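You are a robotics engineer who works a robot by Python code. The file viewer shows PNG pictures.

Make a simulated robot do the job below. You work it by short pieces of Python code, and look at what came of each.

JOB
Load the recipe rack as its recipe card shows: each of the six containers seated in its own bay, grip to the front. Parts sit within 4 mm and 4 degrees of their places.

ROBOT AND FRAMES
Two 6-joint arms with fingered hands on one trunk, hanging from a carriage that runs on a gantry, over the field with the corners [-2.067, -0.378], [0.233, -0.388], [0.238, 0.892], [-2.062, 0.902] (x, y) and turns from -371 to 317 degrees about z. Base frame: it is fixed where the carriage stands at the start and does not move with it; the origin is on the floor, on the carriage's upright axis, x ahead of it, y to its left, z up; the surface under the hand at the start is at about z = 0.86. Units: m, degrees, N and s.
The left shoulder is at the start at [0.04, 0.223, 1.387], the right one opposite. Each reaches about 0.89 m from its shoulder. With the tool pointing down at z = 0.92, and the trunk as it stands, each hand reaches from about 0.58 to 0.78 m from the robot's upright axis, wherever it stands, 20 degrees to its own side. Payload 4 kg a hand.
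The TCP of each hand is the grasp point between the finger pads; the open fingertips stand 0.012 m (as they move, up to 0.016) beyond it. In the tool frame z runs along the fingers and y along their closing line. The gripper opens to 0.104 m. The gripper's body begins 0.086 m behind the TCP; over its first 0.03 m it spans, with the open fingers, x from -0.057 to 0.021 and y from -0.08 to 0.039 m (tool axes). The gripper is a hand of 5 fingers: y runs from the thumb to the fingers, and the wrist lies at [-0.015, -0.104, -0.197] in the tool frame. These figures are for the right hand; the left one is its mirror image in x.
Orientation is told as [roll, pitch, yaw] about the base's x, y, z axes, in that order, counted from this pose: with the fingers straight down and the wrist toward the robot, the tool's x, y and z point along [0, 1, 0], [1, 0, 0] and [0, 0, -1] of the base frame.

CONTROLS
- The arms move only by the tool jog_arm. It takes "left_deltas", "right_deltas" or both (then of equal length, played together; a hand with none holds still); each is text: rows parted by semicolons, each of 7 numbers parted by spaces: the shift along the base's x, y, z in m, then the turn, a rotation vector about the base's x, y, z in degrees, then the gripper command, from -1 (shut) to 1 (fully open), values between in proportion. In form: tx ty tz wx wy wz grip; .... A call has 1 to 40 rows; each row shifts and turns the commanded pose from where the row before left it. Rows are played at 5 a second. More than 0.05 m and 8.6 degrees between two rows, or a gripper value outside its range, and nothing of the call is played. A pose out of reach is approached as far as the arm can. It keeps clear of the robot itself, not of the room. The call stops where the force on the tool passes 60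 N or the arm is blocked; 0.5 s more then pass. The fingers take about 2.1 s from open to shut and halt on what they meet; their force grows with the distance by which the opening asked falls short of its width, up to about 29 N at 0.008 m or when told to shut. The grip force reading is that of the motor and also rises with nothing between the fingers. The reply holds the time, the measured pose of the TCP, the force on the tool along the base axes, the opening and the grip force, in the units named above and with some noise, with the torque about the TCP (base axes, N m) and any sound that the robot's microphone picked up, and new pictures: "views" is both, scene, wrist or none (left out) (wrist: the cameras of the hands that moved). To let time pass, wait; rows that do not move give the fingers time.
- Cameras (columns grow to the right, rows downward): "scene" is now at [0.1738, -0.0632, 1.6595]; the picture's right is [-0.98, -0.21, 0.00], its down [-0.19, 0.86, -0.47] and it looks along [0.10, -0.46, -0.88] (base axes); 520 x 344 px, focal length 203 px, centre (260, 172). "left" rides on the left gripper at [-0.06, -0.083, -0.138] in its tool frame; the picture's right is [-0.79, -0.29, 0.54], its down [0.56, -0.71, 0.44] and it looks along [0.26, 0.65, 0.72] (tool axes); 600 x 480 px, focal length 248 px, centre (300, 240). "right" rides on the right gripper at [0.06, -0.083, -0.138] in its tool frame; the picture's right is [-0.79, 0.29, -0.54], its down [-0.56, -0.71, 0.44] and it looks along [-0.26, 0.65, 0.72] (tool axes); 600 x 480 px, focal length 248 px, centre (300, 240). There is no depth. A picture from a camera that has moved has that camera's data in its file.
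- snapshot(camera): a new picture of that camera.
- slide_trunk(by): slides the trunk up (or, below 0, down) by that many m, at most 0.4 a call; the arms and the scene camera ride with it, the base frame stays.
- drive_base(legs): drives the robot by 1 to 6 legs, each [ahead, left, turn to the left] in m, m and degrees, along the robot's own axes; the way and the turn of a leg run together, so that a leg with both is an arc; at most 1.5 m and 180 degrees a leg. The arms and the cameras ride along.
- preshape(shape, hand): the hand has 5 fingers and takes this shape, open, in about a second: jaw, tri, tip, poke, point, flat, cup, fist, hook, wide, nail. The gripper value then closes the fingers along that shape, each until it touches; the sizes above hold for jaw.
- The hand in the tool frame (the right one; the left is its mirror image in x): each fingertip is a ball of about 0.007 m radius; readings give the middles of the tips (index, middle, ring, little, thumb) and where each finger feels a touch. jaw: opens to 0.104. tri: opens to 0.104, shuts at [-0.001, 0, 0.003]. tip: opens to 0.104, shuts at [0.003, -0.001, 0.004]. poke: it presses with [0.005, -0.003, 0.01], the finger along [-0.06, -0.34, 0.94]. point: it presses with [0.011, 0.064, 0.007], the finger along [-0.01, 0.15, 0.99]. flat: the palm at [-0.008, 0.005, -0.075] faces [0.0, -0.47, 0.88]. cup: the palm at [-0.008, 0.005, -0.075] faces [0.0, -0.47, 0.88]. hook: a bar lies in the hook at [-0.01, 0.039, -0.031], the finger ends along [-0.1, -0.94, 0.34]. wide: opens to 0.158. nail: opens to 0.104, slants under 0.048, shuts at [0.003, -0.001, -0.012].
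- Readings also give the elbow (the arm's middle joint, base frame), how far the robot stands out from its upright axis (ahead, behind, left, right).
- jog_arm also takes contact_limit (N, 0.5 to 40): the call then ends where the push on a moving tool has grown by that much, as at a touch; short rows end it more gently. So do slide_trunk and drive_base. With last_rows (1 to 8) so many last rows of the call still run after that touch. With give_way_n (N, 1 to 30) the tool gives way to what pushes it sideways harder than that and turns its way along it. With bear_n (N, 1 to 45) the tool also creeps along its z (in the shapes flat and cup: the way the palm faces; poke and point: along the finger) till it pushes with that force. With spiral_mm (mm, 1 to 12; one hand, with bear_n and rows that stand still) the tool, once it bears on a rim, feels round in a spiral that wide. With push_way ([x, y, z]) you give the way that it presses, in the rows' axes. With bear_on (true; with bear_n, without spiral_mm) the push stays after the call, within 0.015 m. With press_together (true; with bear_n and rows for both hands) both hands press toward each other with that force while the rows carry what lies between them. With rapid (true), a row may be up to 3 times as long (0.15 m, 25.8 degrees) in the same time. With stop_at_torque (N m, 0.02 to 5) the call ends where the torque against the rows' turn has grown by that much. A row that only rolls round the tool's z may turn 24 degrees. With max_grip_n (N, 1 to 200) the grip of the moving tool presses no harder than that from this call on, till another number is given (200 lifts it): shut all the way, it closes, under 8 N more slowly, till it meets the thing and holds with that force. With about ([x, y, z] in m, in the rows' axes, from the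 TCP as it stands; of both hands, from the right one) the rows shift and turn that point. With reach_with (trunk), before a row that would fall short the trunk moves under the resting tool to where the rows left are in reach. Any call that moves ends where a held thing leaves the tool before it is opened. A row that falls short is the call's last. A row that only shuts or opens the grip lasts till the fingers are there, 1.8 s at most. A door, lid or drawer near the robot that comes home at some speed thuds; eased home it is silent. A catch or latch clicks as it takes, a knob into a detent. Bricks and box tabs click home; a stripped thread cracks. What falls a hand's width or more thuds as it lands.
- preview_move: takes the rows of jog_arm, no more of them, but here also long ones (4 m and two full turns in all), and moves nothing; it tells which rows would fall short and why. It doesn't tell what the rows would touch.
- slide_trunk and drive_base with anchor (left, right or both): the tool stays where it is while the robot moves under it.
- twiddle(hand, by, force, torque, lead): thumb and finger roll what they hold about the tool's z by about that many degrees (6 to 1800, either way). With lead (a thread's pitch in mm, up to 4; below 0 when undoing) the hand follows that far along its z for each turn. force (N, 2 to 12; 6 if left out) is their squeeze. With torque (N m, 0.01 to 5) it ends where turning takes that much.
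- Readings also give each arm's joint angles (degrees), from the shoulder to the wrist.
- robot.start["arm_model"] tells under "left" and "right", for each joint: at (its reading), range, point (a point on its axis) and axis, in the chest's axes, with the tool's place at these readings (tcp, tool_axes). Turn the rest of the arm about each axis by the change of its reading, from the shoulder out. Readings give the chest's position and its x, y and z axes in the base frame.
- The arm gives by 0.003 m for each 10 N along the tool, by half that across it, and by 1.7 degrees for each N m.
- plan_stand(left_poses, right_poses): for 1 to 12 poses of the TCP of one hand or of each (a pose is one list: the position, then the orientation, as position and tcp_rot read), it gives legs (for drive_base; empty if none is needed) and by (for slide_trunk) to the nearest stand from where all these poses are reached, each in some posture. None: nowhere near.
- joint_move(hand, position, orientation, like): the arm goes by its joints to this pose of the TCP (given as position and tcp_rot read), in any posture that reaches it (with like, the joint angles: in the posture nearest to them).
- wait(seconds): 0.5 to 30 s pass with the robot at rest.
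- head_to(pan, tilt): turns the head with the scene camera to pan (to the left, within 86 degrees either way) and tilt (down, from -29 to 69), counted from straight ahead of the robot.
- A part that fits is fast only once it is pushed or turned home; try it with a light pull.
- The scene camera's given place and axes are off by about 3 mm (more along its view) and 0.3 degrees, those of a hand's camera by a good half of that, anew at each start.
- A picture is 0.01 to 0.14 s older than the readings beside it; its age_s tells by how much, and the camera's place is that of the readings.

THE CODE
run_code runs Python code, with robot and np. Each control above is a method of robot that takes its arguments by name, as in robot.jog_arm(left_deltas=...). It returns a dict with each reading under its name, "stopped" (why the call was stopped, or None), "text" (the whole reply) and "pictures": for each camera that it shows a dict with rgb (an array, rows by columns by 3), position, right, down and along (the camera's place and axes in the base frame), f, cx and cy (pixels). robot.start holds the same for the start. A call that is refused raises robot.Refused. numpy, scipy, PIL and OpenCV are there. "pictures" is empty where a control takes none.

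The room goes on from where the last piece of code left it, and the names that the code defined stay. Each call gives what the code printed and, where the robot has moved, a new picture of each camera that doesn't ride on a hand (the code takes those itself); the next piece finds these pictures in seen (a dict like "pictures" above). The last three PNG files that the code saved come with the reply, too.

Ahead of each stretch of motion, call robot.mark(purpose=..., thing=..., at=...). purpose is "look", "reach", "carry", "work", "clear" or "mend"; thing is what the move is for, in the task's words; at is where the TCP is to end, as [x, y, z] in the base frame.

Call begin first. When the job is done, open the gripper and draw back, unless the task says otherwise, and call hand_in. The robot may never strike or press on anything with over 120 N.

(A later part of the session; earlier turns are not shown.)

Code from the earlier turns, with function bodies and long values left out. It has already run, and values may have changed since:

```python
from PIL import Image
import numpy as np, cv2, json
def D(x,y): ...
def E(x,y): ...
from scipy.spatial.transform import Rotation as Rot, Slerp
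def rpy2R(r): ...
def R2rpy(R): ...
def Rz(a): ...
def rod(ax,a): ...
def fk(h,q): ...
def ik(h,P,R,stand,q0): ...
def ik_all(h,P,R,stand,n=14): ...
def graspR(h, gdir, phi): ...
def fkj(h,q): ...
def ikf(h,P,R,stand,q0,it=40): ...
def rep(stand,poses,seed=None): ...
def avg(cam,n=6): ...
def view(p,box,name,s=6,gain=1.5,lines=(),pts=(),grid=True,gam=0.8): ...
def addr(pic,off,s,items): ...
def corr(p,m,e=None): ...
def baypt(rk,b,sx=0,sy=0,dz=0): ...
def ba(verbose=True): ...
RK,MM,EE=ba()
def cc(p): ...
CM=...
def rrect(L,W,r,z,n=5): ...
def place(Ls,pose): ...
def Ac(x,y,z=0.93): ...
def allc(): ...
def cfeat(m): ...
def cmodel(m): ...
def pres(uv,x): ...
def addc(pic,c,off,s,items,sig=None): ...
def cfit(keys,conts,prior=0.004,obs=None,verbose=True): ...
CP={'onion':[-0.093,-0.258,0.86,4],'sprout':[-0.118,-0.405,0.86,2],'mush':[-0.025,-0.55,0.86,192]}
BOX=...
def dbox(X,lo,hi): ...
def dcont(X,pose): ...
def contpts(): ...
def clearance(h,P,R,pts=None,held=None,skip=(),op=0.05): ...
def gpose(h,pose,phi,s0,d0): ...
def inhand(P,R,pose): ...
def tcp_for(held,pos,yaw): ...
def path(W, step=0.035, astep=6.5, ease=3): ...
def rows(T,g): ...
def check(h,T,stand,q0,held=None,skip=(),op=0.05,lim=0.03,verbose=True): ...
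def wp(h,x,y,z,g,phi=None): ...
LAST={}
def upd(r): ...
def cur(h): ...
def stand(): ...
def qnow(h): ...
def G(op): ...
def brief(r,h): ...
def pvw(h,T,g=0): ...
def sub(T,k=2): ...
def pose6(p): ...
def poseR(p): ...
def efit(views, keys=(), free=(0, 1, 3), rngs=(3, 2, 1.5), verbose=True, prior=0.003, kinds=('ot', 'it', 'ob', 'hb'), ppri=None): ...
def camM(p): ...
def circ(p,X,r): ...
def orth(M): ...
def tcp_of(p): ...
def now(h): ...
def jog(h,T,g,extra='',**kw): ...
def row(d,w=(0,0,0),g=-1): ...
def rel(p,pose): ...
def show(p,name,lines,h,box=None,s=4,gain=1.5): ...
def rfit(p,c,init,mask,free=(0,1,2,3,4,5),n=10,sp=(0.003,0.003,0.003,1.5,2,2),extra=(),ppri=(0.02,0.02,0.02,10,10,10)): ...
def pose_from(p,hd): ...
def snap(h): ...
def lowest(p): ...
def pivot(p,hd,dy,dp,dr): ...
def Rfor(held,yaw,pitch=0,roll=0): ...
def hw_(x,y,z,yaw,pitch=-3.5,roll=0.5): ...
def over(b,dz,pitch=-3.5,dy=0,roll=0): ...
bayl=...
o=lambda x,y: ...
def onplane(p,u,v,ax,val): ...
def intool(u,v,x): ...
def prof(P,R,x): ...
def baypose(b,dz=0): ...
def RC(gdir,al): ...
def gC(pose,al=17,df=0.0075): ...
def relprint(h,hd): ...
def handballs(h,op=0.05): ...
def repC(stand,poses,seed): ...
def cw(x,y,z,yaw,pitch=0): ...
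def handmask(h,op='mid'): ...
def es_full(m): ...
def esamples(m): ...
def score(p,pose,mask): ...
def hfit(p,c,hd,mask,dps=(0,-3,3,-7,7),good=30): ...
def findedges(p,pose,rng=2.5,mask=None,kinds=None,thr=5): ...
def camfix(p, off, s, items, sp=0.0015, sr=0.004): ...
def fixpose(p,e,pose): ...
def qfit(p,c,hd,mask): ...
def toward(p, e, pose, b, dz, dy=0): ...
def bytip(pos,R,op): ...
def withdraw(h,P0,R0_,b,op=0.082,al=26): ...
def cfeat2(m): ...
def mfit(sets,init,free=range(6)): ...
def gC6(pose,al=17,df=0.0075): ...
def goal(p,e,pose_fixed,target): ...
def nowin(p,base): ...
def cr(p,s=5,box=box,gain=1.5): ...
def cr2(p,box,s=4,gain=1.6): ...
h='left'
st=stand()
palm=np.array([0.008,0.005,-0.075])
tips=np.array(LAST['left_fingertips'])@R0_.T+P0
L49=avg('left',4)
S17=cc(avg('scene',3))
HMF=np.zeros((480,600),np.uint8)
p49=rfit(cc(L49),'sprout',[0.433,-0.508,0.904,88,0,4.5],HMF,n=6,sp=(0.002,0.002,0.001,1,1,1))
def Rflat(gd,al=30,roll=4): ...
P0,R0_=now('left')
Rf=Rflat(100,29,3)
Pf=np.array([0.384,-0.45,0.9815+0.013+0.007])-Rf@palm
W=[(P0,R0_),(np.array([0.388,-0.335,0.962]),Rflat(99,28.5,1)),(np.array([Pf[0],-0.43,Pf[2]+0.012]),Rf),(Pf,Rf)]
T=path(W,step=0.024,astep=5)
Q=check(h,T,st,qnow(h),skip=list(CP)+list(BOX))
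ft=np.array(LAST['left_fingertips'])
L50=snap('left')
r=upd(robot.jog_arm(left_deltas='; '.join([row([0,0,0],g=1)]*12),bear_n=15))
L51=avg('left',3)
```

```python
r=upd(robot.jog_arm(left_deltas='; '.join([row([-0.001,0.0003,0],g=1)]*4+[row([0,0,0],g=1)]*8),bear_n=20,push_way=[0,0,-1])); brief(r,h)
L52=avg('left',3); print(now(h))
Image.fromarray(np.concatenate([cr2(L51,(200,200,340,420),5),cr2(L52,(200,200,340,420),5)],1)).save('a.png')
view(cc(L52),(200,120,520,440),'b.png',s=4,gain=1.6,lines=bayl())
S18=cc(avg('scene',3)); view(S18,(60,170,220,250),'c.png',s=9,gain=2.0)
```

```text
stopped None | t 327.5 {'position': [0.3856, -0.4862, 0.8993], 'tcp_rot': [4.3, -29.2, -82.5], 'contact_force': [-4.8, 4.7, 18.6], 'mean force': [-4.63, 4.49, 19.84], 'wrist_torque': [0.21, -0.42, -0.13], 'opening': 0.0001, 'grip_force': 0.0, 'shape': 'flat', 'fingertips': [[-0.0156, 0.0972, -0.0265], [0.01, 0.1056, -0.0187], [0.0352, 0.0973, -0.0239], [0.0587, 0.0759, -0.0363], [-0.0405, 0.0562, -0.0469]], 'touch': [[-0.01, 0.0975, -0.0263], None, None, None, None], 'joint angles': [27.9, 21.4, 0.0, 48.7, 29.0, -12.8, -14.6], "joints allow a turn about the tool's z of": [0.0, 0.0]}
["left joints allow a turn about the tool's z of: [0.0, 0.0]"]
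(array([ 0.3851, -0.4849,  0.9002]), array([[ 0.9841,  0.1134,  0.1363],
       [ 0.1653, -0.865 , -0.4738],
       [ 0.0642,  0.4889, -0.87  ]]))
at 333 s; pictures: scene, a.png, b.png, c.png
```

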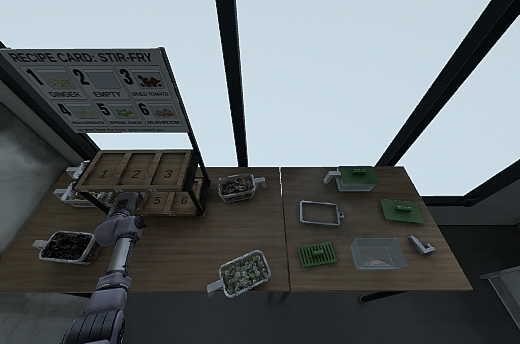

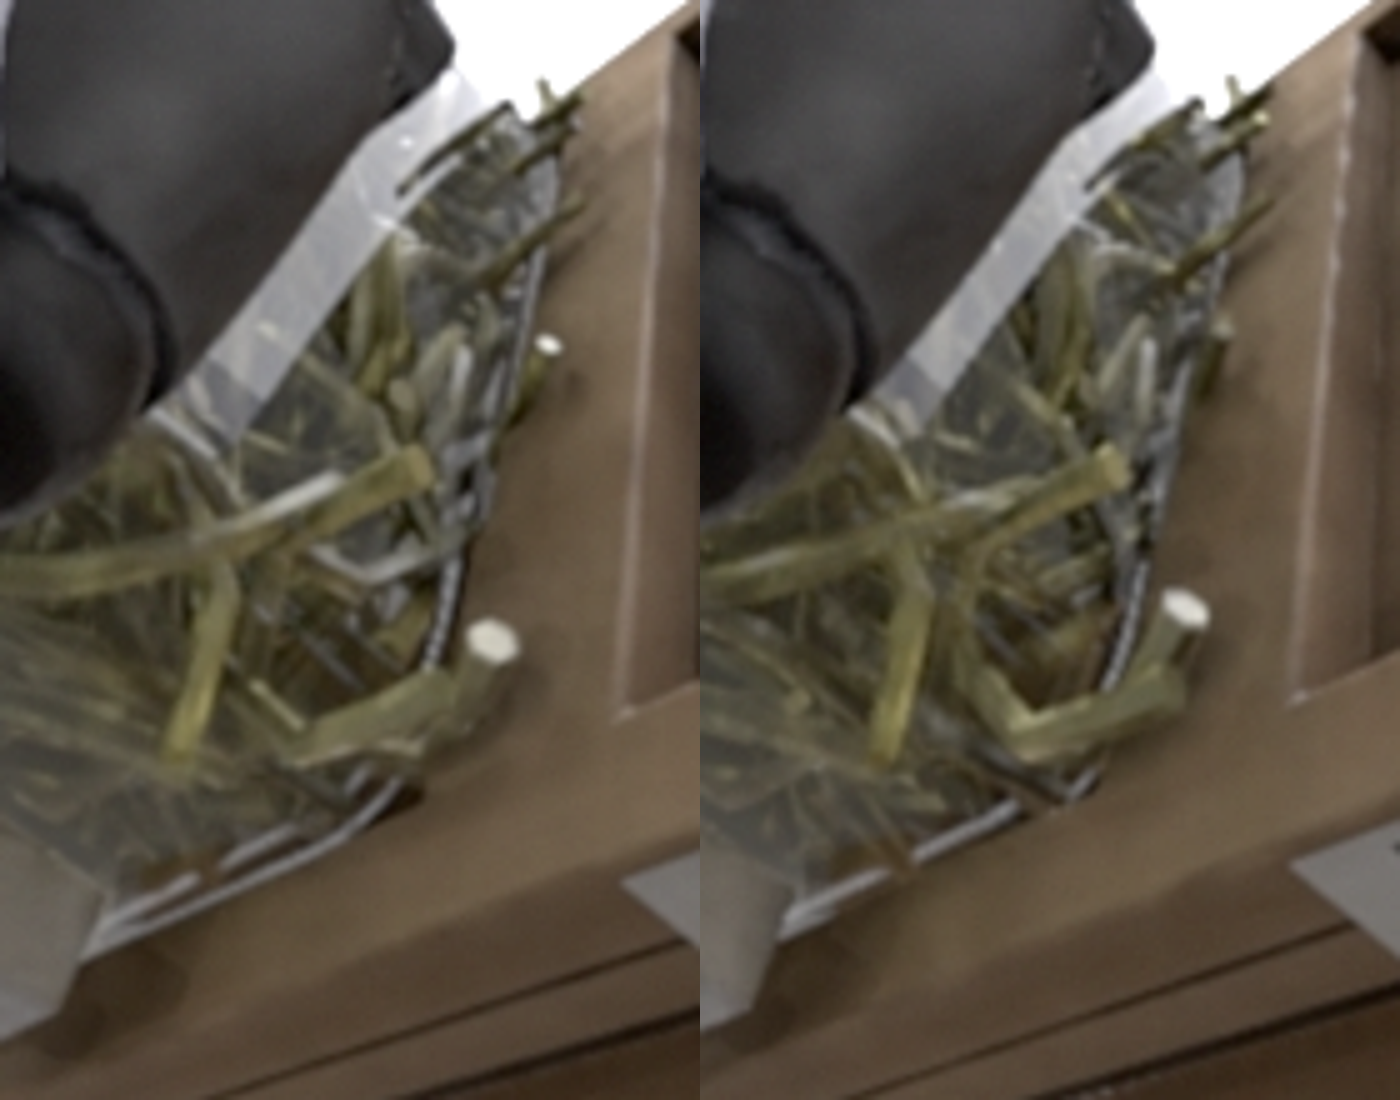

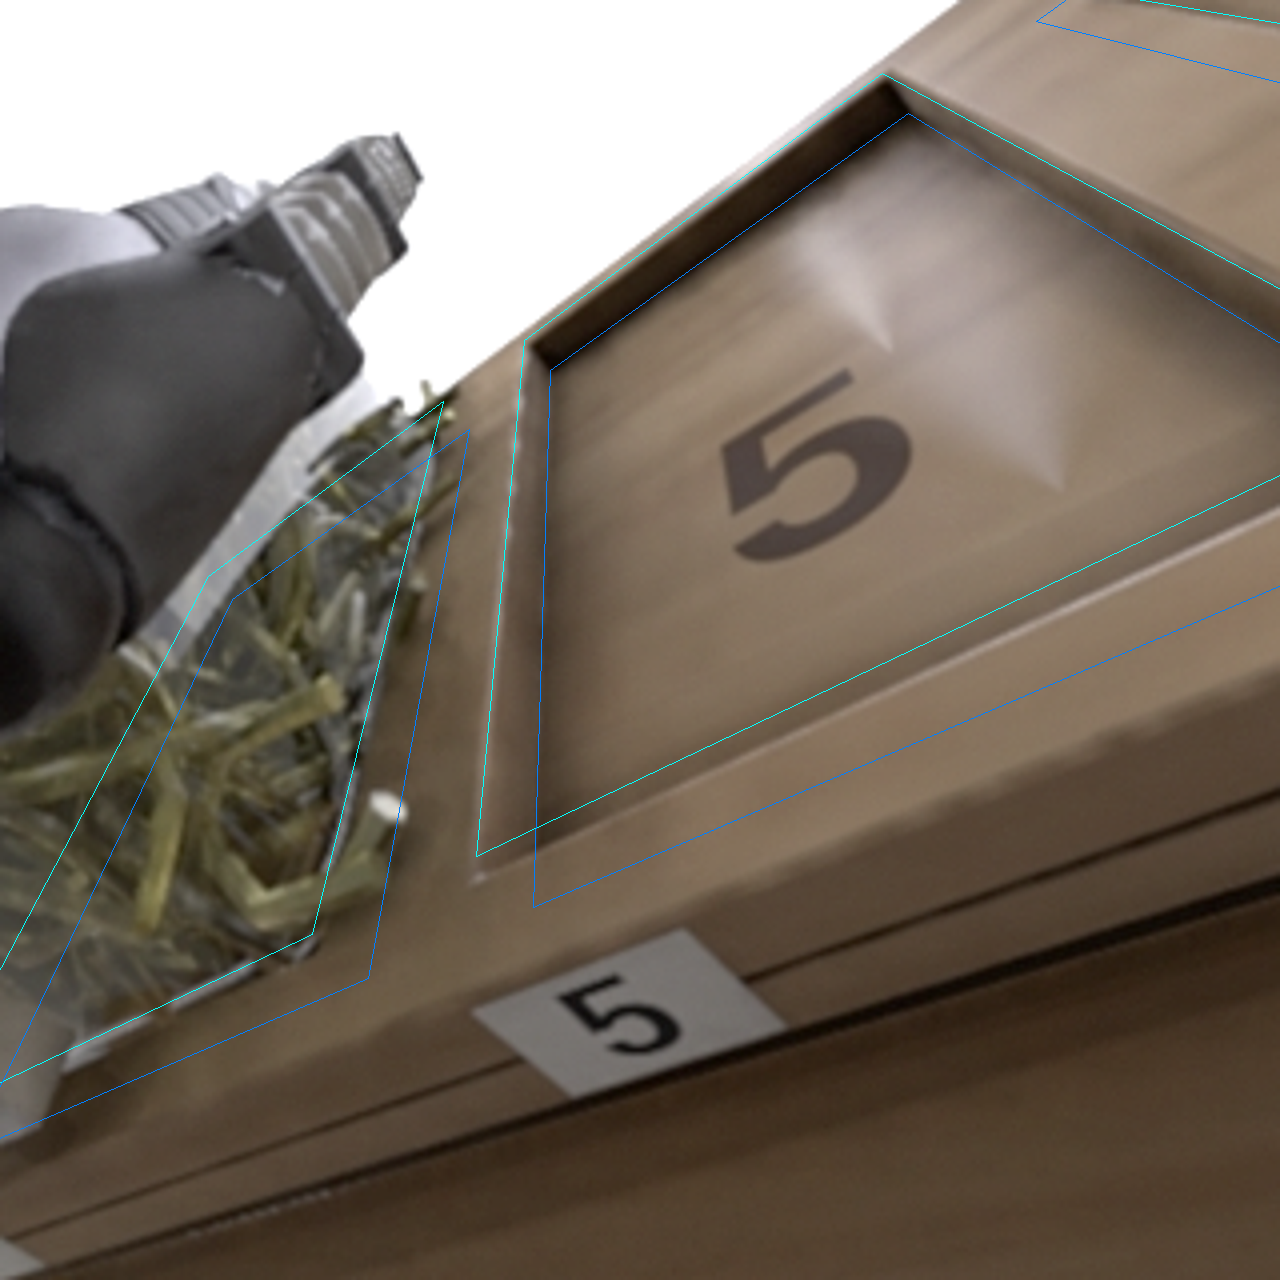

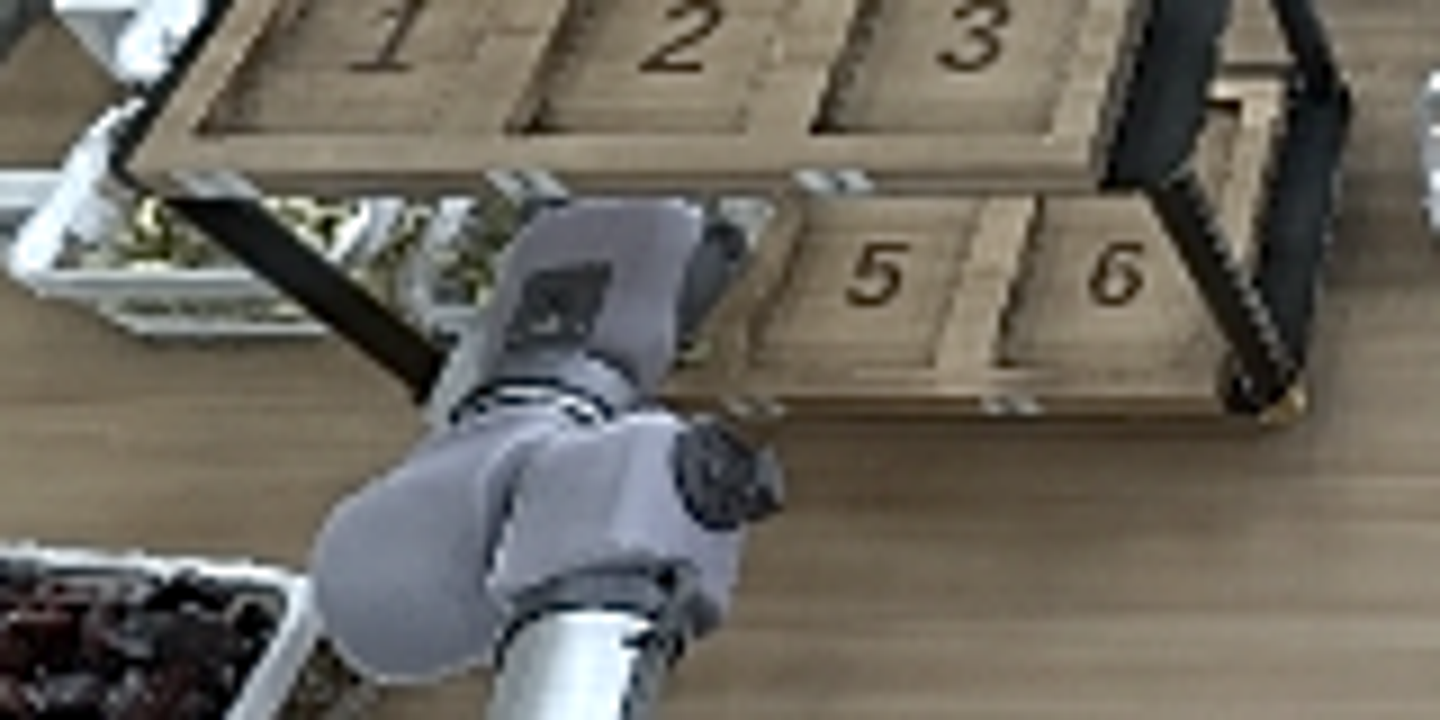

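```python
r=upd(robot.wait(seconds=5)); brief(r,h)
robot.mark(purpose='clear',thing='bean sprouts container',at=[0.38,-0.484,0.935])
rs=[row([-0.001,0.0004,0.0005],g=1)]*2+[row([-0.0005,0.0003,0.001],g=1)]*3+[row([-0.0003,0,0.002],g=1)]*2+[row([0,0,0.004],g=1),row([0,0,0.006],g=1),row([0,0,0.008],g=1),row([0,0,0.006],g=1),row([0,0,0.003],g=1)]
r=upd(robot.jog_arm(left_deltas='; '.join(rs))); brief(r,h)
L53=snap('left'); L54=avg('left',4); print(now(h))
Image.fromarray(np.concatenate([cr2(p,(200,200,350,430),4) for p in (L50,L53,L54)],1)).save('a.png')
view(cc(L54),(200,180,400,430),'b.png',s=5,gain=1.6,lines=bayl()+place(cmodel(CM),p49))
```

```text
stopped None | t 342.3 {'position': [0.3854, -0.4862, 0.8992], 'tcp_rot': [4.5, -29.2, -82.5], 'contact_force': [-3.9, 3.2, 18.7], 'mean force': [-4.66, 3.95, 18.6], 'wrist_torque': [0.35, -0.41, -0.17], 'opening': 0.096, 'grip_force': 0.1, 'shape': 'flat', 'fingertips': [[-0.0153, 0.0948, -0.0226], [0.01, 0.1056, -0.0187], [0.0352, 0.0973, -0.0239], [0.0587, 0.0759, -0.0363], [-0.0405, 0.0562, -0.0469]], 'touch': [[-0.0092, 0.0947, -0.023], None, None, None, None], 'joint angles': [27.9, 21.5, 0.0, 48.7, 29.3, -13.0, -14.9]}
stopped None | t 345.8 {'position': [0.3801, -0.48, 0.9231], 'tcp_rot': [3.1, -28.7, -81.6], 'contact_force': [1.1, -0.7, 0.9], 'wrist_torque': [0.03, -0.04, -0.01], 'opening': 0.0001, 'grip_force': 0.1, 'shape': 'flat', 'fingertips': [[-0.015, 0.0955, -0.0246], [0.0103, 0.1061, -0.0201], [0.0352, 0.0973, -0.0239], [0.0587, 0.0759, -0.0363], [-0.0405, 0.0562, -0.0469]], 'joint angles': [24.4, 22.0, 0.0, 57.1, 20.3, -17.8, -3.4], "joints allow a turn about the tool's z of": [0.0, 0.0]}
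["left joints allow a turn about the tool's z of: [0.0, 0.0]"]
(array([ 0.3786, -0.4794,  0.9235]), array([[ 0.9842,  0.1253,  0.1249],
       [ 0.1698, -0.8669, -0.4687],
       [ 0.0495,  0.4825, -0.8745]]))
at 350 s; pictures: scene, a.png, b.png
```

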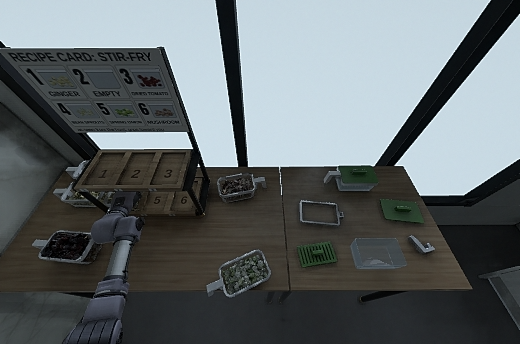

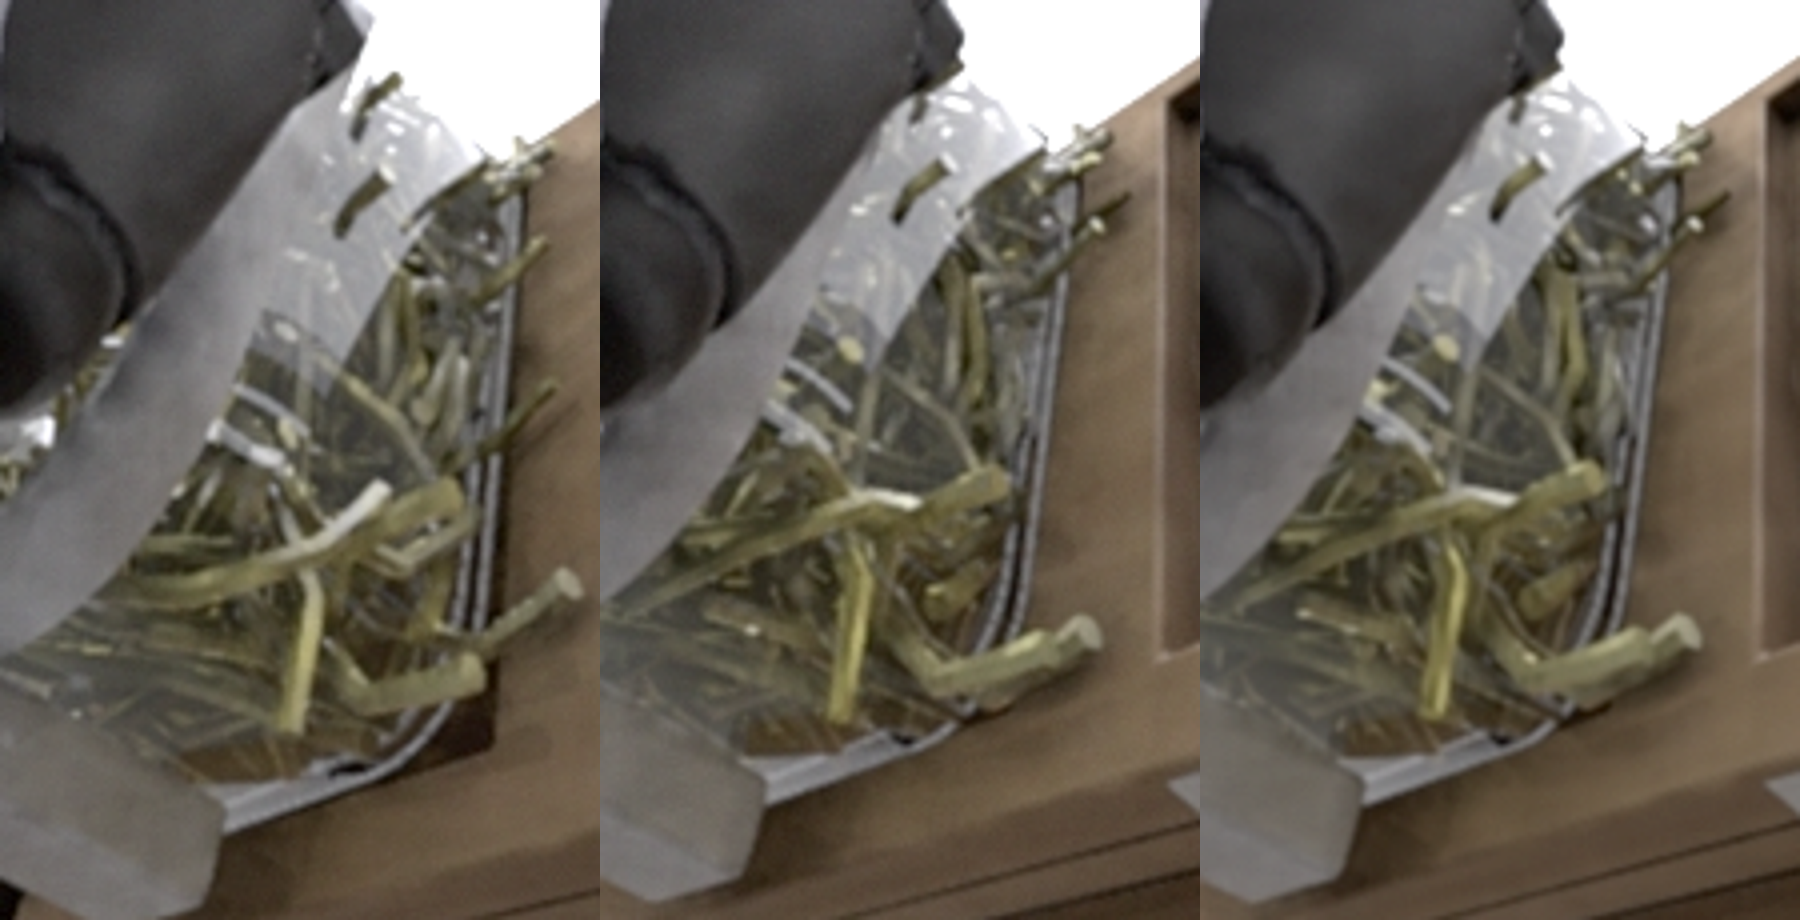

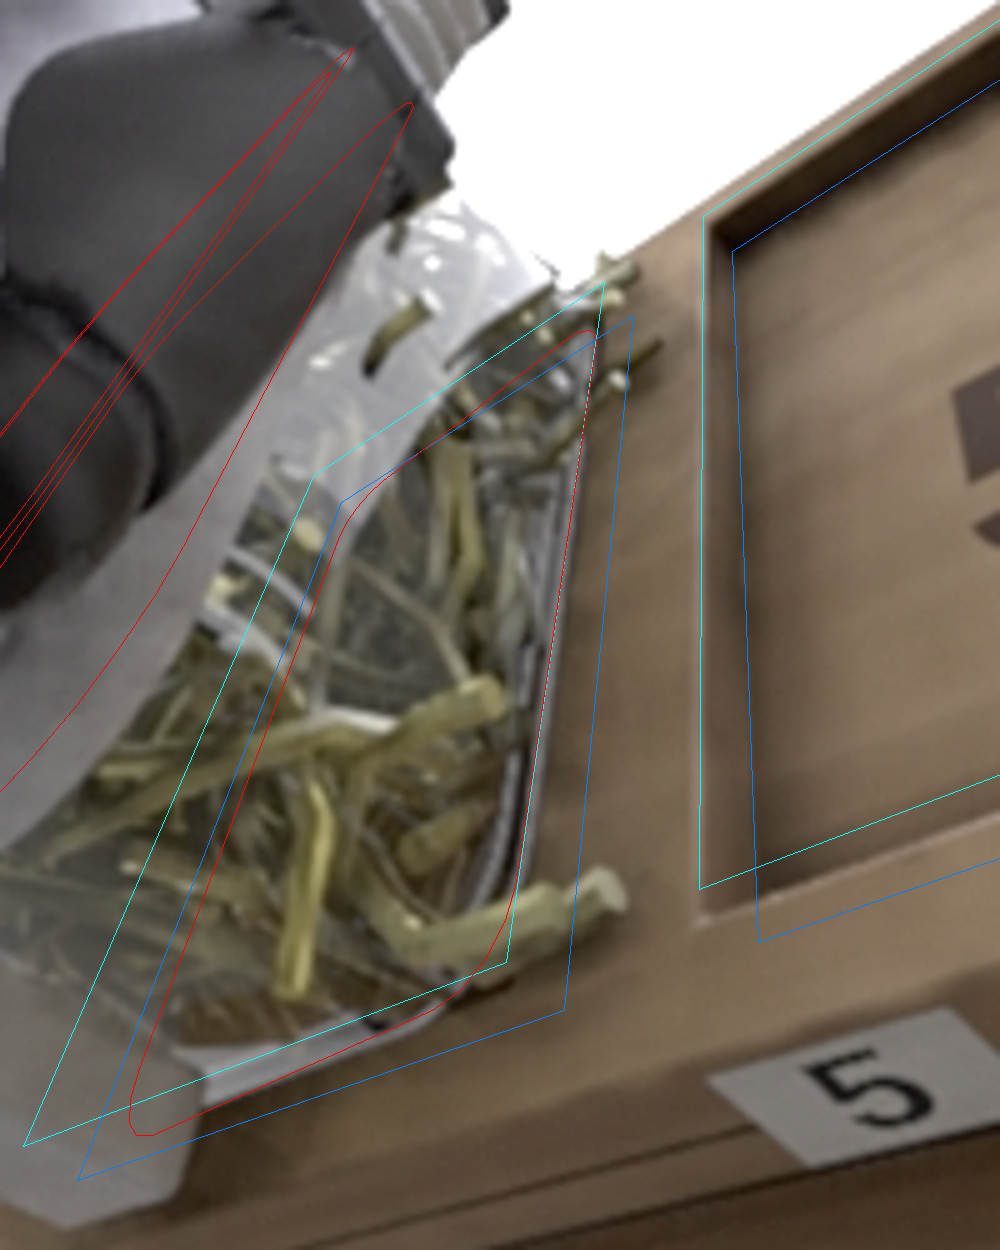

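```python
P0,R0_=now('left')
W=[(P0,R0_),(np.array([0.381,-0.45,0.94]),Rflat(100,29,2)),(np.array([0.386,-0.345,0.96]),Rflat(99,28.5,1)),(np.array([0.385,-0.30,0.99]),RC(98,28))]
T=path(W,step=0.028,astep=5)
robot.mark(purpose='clear',thing='bean sprouts container',at=[0.385,-0.30,0.99])
r=jog(h,T,1)
L55=avg('left',4)
p55=rfit(cc(L55),'sprout',[0.430,-0.506,0.902,89.5,0,2],HMF,n=8,sp=(0.002,0.002,0.001,1,1,1.5))
view(cc(L55),(260,160,390,330),'b.png',s=8,gain=1.5,lines=place(cmodel(CM),p55)+bayl())
view(cc(L55),(260,160,390,330),'a.png',s=8,gain=1.5)
```

```text
stopped None | t 356.9 {'position': [0.3876, -0.3011, 0.9906], 'tcp_rot': [0.3, -27.9, -81.8], 'contact_force': [-0.1, 0.4, 0.3], 'wrist_torque': [-0.02, 0.01, 0.01], 'opening': 0.0001, 'grip_force': 0.0, 'shape': 'flat', 'fingertips': [[-0.015, 0.0955, -0.0246], [0.0105, 0.1061, -0.0192], [0.0352, 0.0973, -0.0239], [0.0587, 0.0759, -0.0363], [-0.0405, 0.0562, -0.0469]], 'joint angles': [-19.7, 48.1, 0.0, 99.5, -4.0, -19.4, 55.1], "joints allow a turn about the tool's z of": [10.0, -150.0]}
["left joints allow a turn about the tool's z of: [10.0, -150.0]"]
  at [ 0.3857 -0.3009  0.9888] [  0.2838 -27.8995 -81.887 ] off [ 0.0007 -0.0009 -0.0012] [ 0.1346 -0.2342  0.246 ]
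  fit sprout [ 0.4308 -0.5057  0.9006 88.6697  2.0083  2.2852] score 50
at 360 s; pictures: scene, b.png, a.png
```

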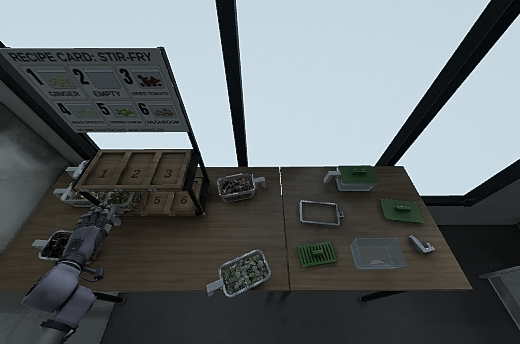

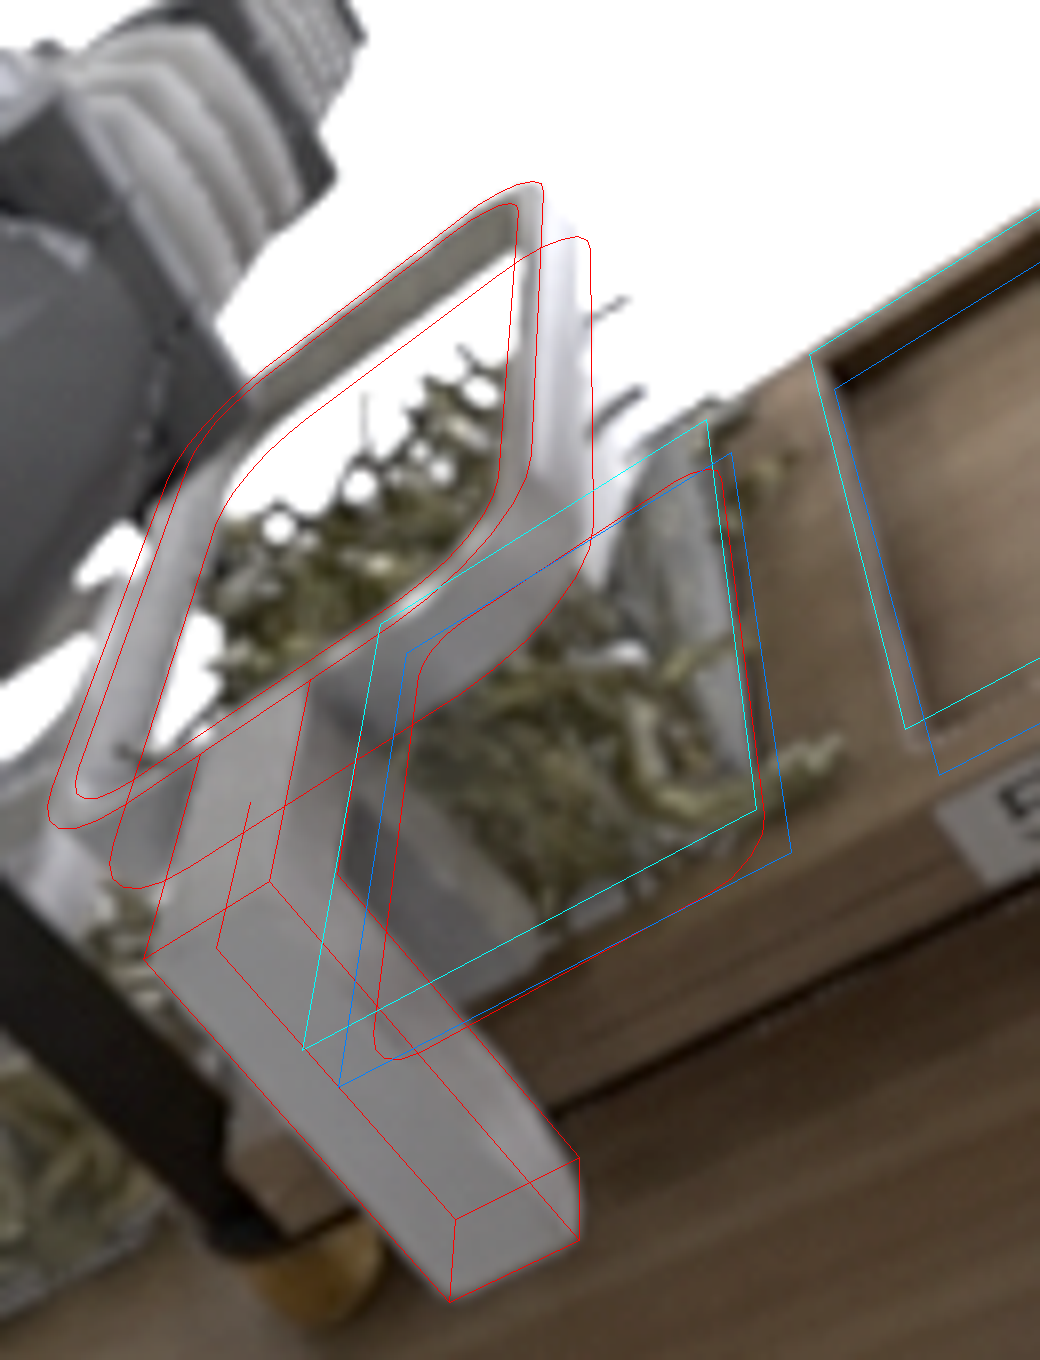

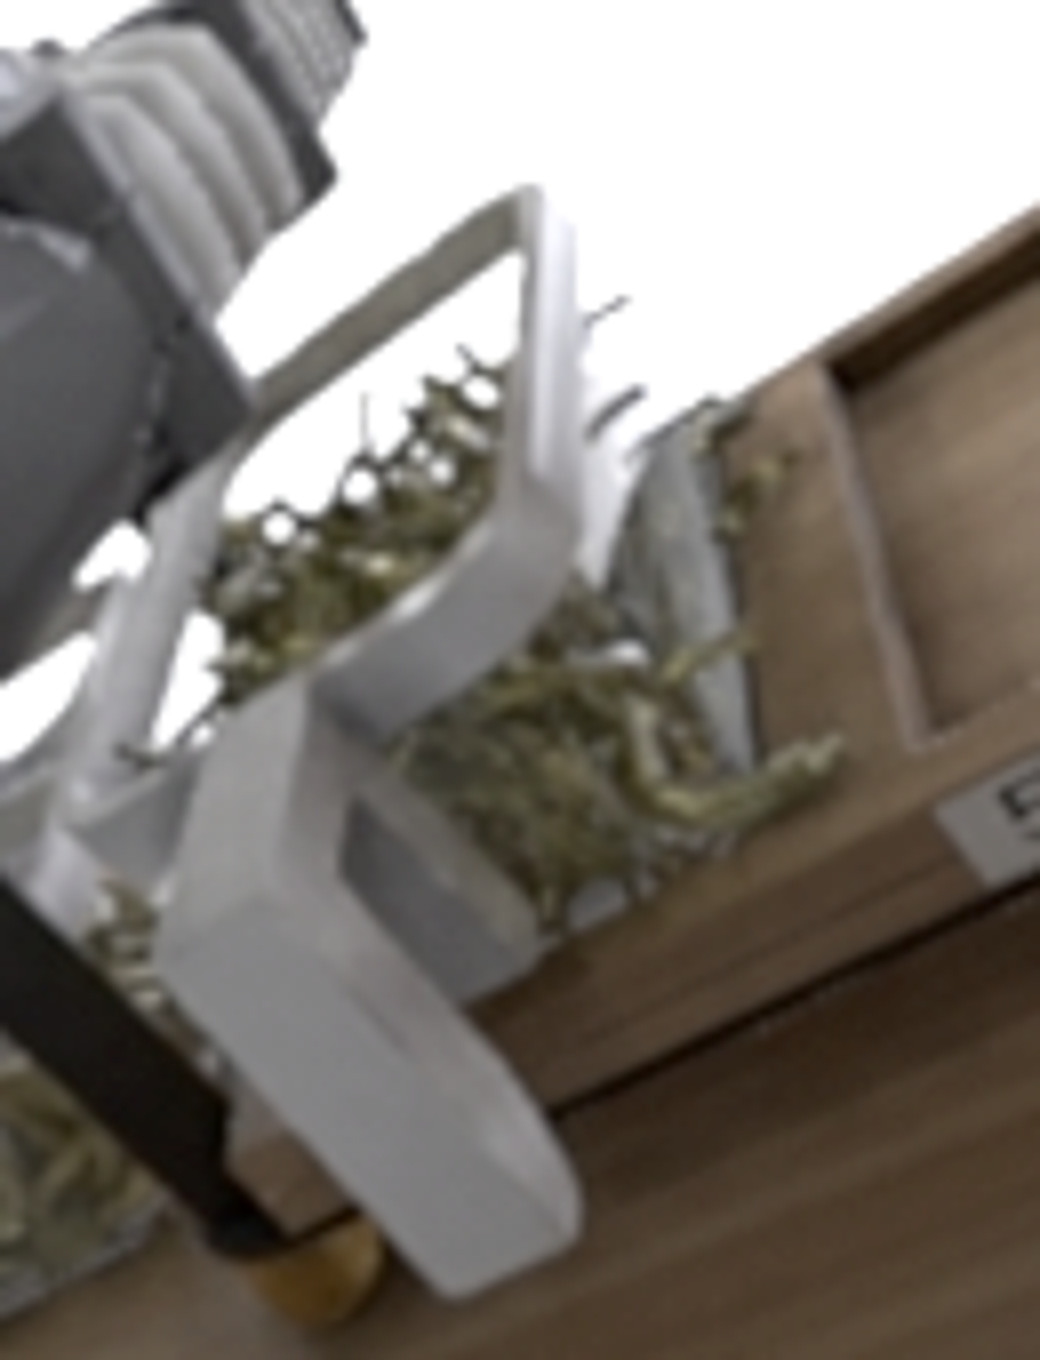

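```python
L56=avg('left',6)
view(cc(L56),(340,110,600,270),'a.png',s=6,gain=1.6)
view(cc(L56),(340,110,600,270),'b.png',s=6,gain=1.6,lines=bayl())
view(cc(L56),(262,175,372,285),'c.png',s=12,gain=1.15,gam=1.0)
p56=rfit(cc(L56),'sprout',p55,nowin(L56,HMF),n=5,sp=(0.002,0.002,0.001,1,1,1.5))
p49b=rfit(cc(L49),'sprout',p49,nowin(L49,HMF),n=5,sp=(0.002,0.002,0.001,1,1,1.5))
```

```text
fit sprout [ 0.4283 -0.5057  0.9008 87.653   2.0933  2.8191] score 36
  fit sprout [ 0.4292 -0.5067  0.9051 87.4741  1.7971  5.1097] score 37
at 367 s; pictures: a.png, b.png, c.png
```

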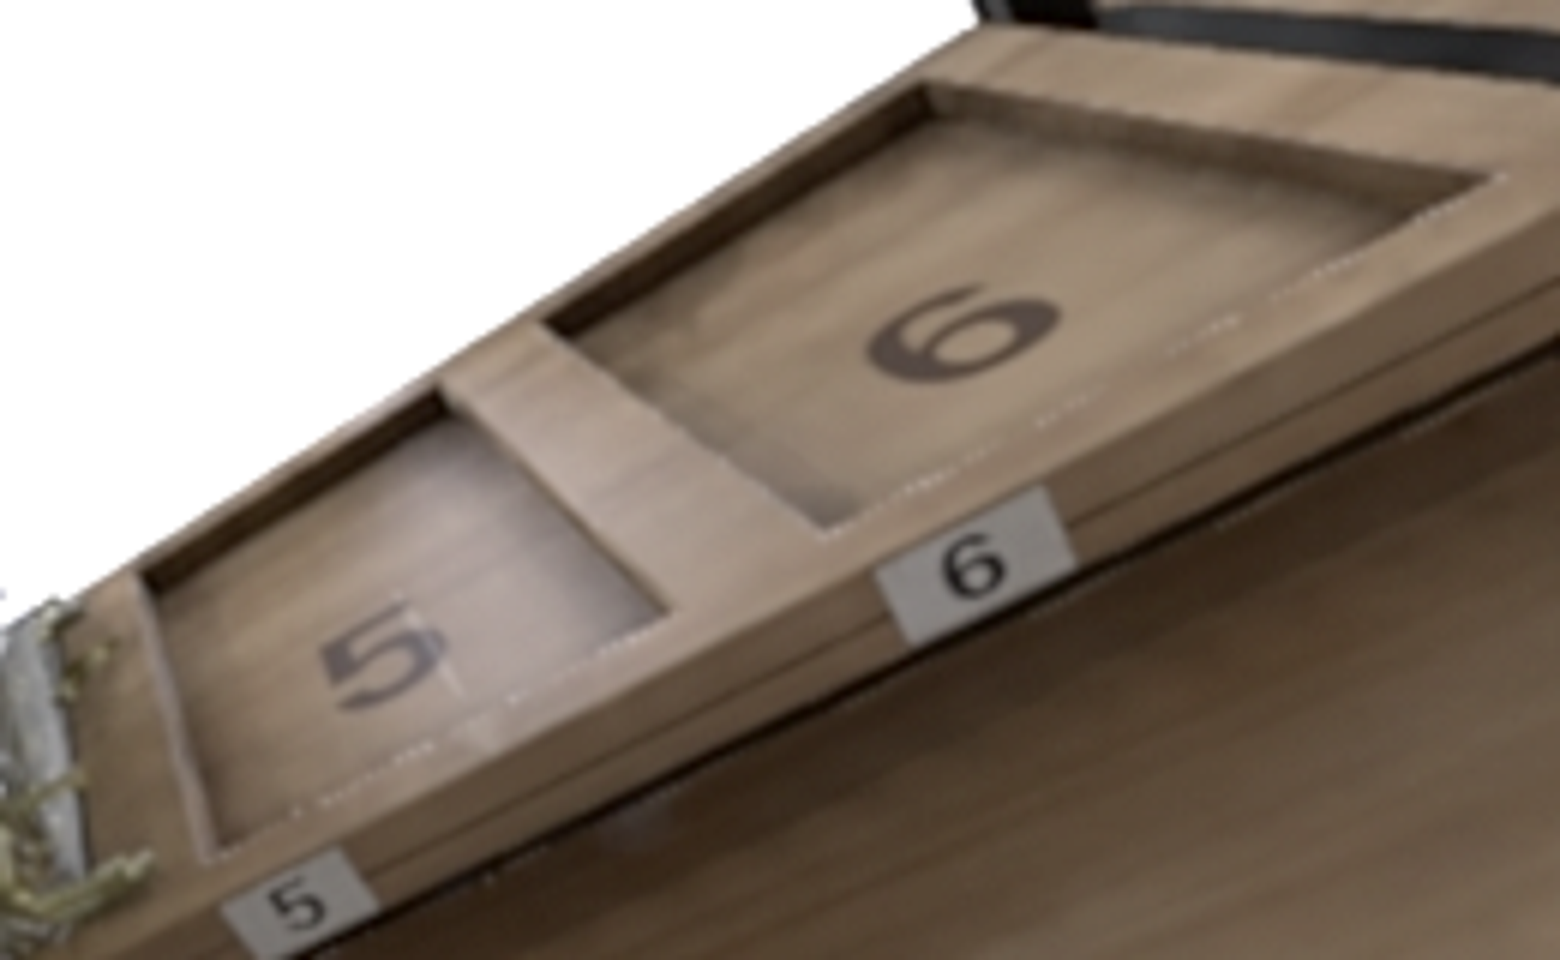

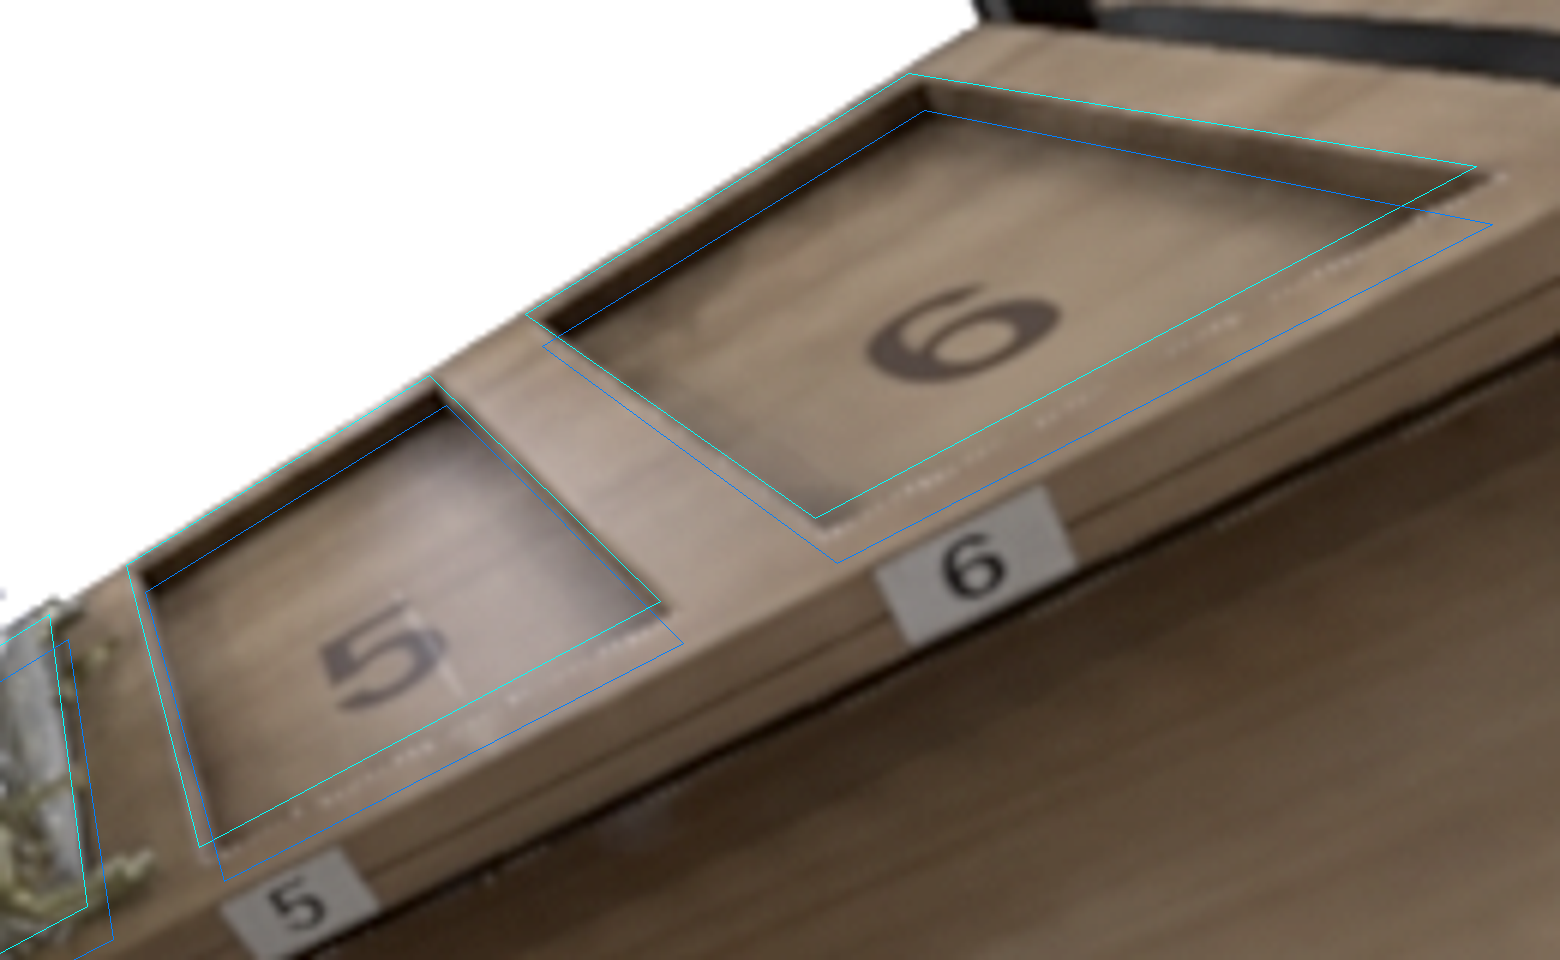

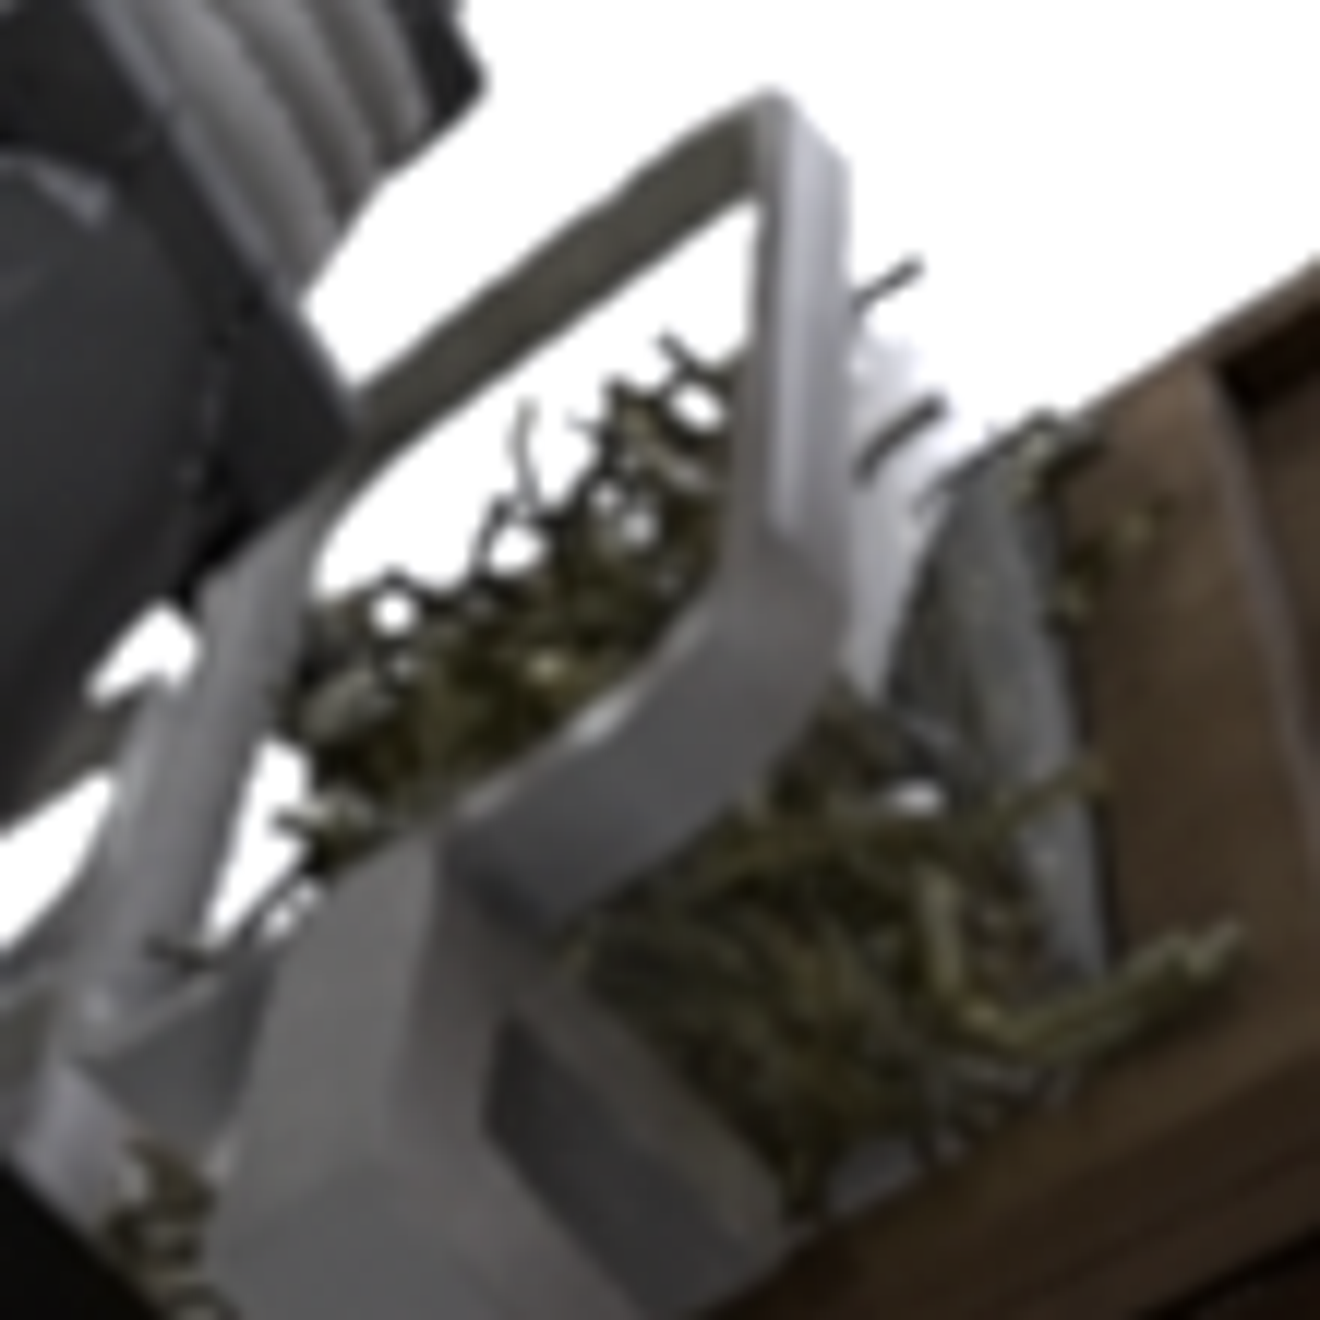

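```python
e56=camfix(L56,(340,110),6,[(5,'bl',136,574),(5,'br',440,386),(5,'fr',674,613),(5,'fl',209,860),(6,'bl',539,322),(6,'br',922,81),(6,'fr',1497,178),(6,'fl',829,532)])
L56f=corr(L56,MM['left'],e56)
p56a=rfit(L56f,'sprout',p55,HMF,n=4,sp=(0.002,0.002,0.001,1,1,1.5))
p56b=rfit(L56f,'sprout',p55,nowin(L56,HMF),n=4,sp=(0.002,0.002,0.001,1,1,1.5))
r=upd(robot.wait(seconds=15))
L57=avg('left',4)
d=np.abs(L55['rgb'].astype(int)-L57['rgb']).max(2)
Image.fromarray(np.clip(d[150:340,240:420]*5,0,255).astype(np.uint8)).resize((900,950),Image.BICUBIC).save('a.png')
Image.fromarray(np.concatenate([cr2(p,(260,170,390,330),6,1.4) for p in (L55,L57)],1)).save('b.png')
```

```text
camfix [-0.0001 -0.001   0.0014] [-0.2266 -0.0767  0.1192] rms px 0.18
  fit sprout [ 0.4262 -0.5044  0.9045 86.8495  1.8825  1.4486] score 45
  fit sprout [ 0.4236 -0.5055  0.9034 85.7401  1.7961  3.4225] score 34
at 389 s; pictures: scene, a.png, b.png
```

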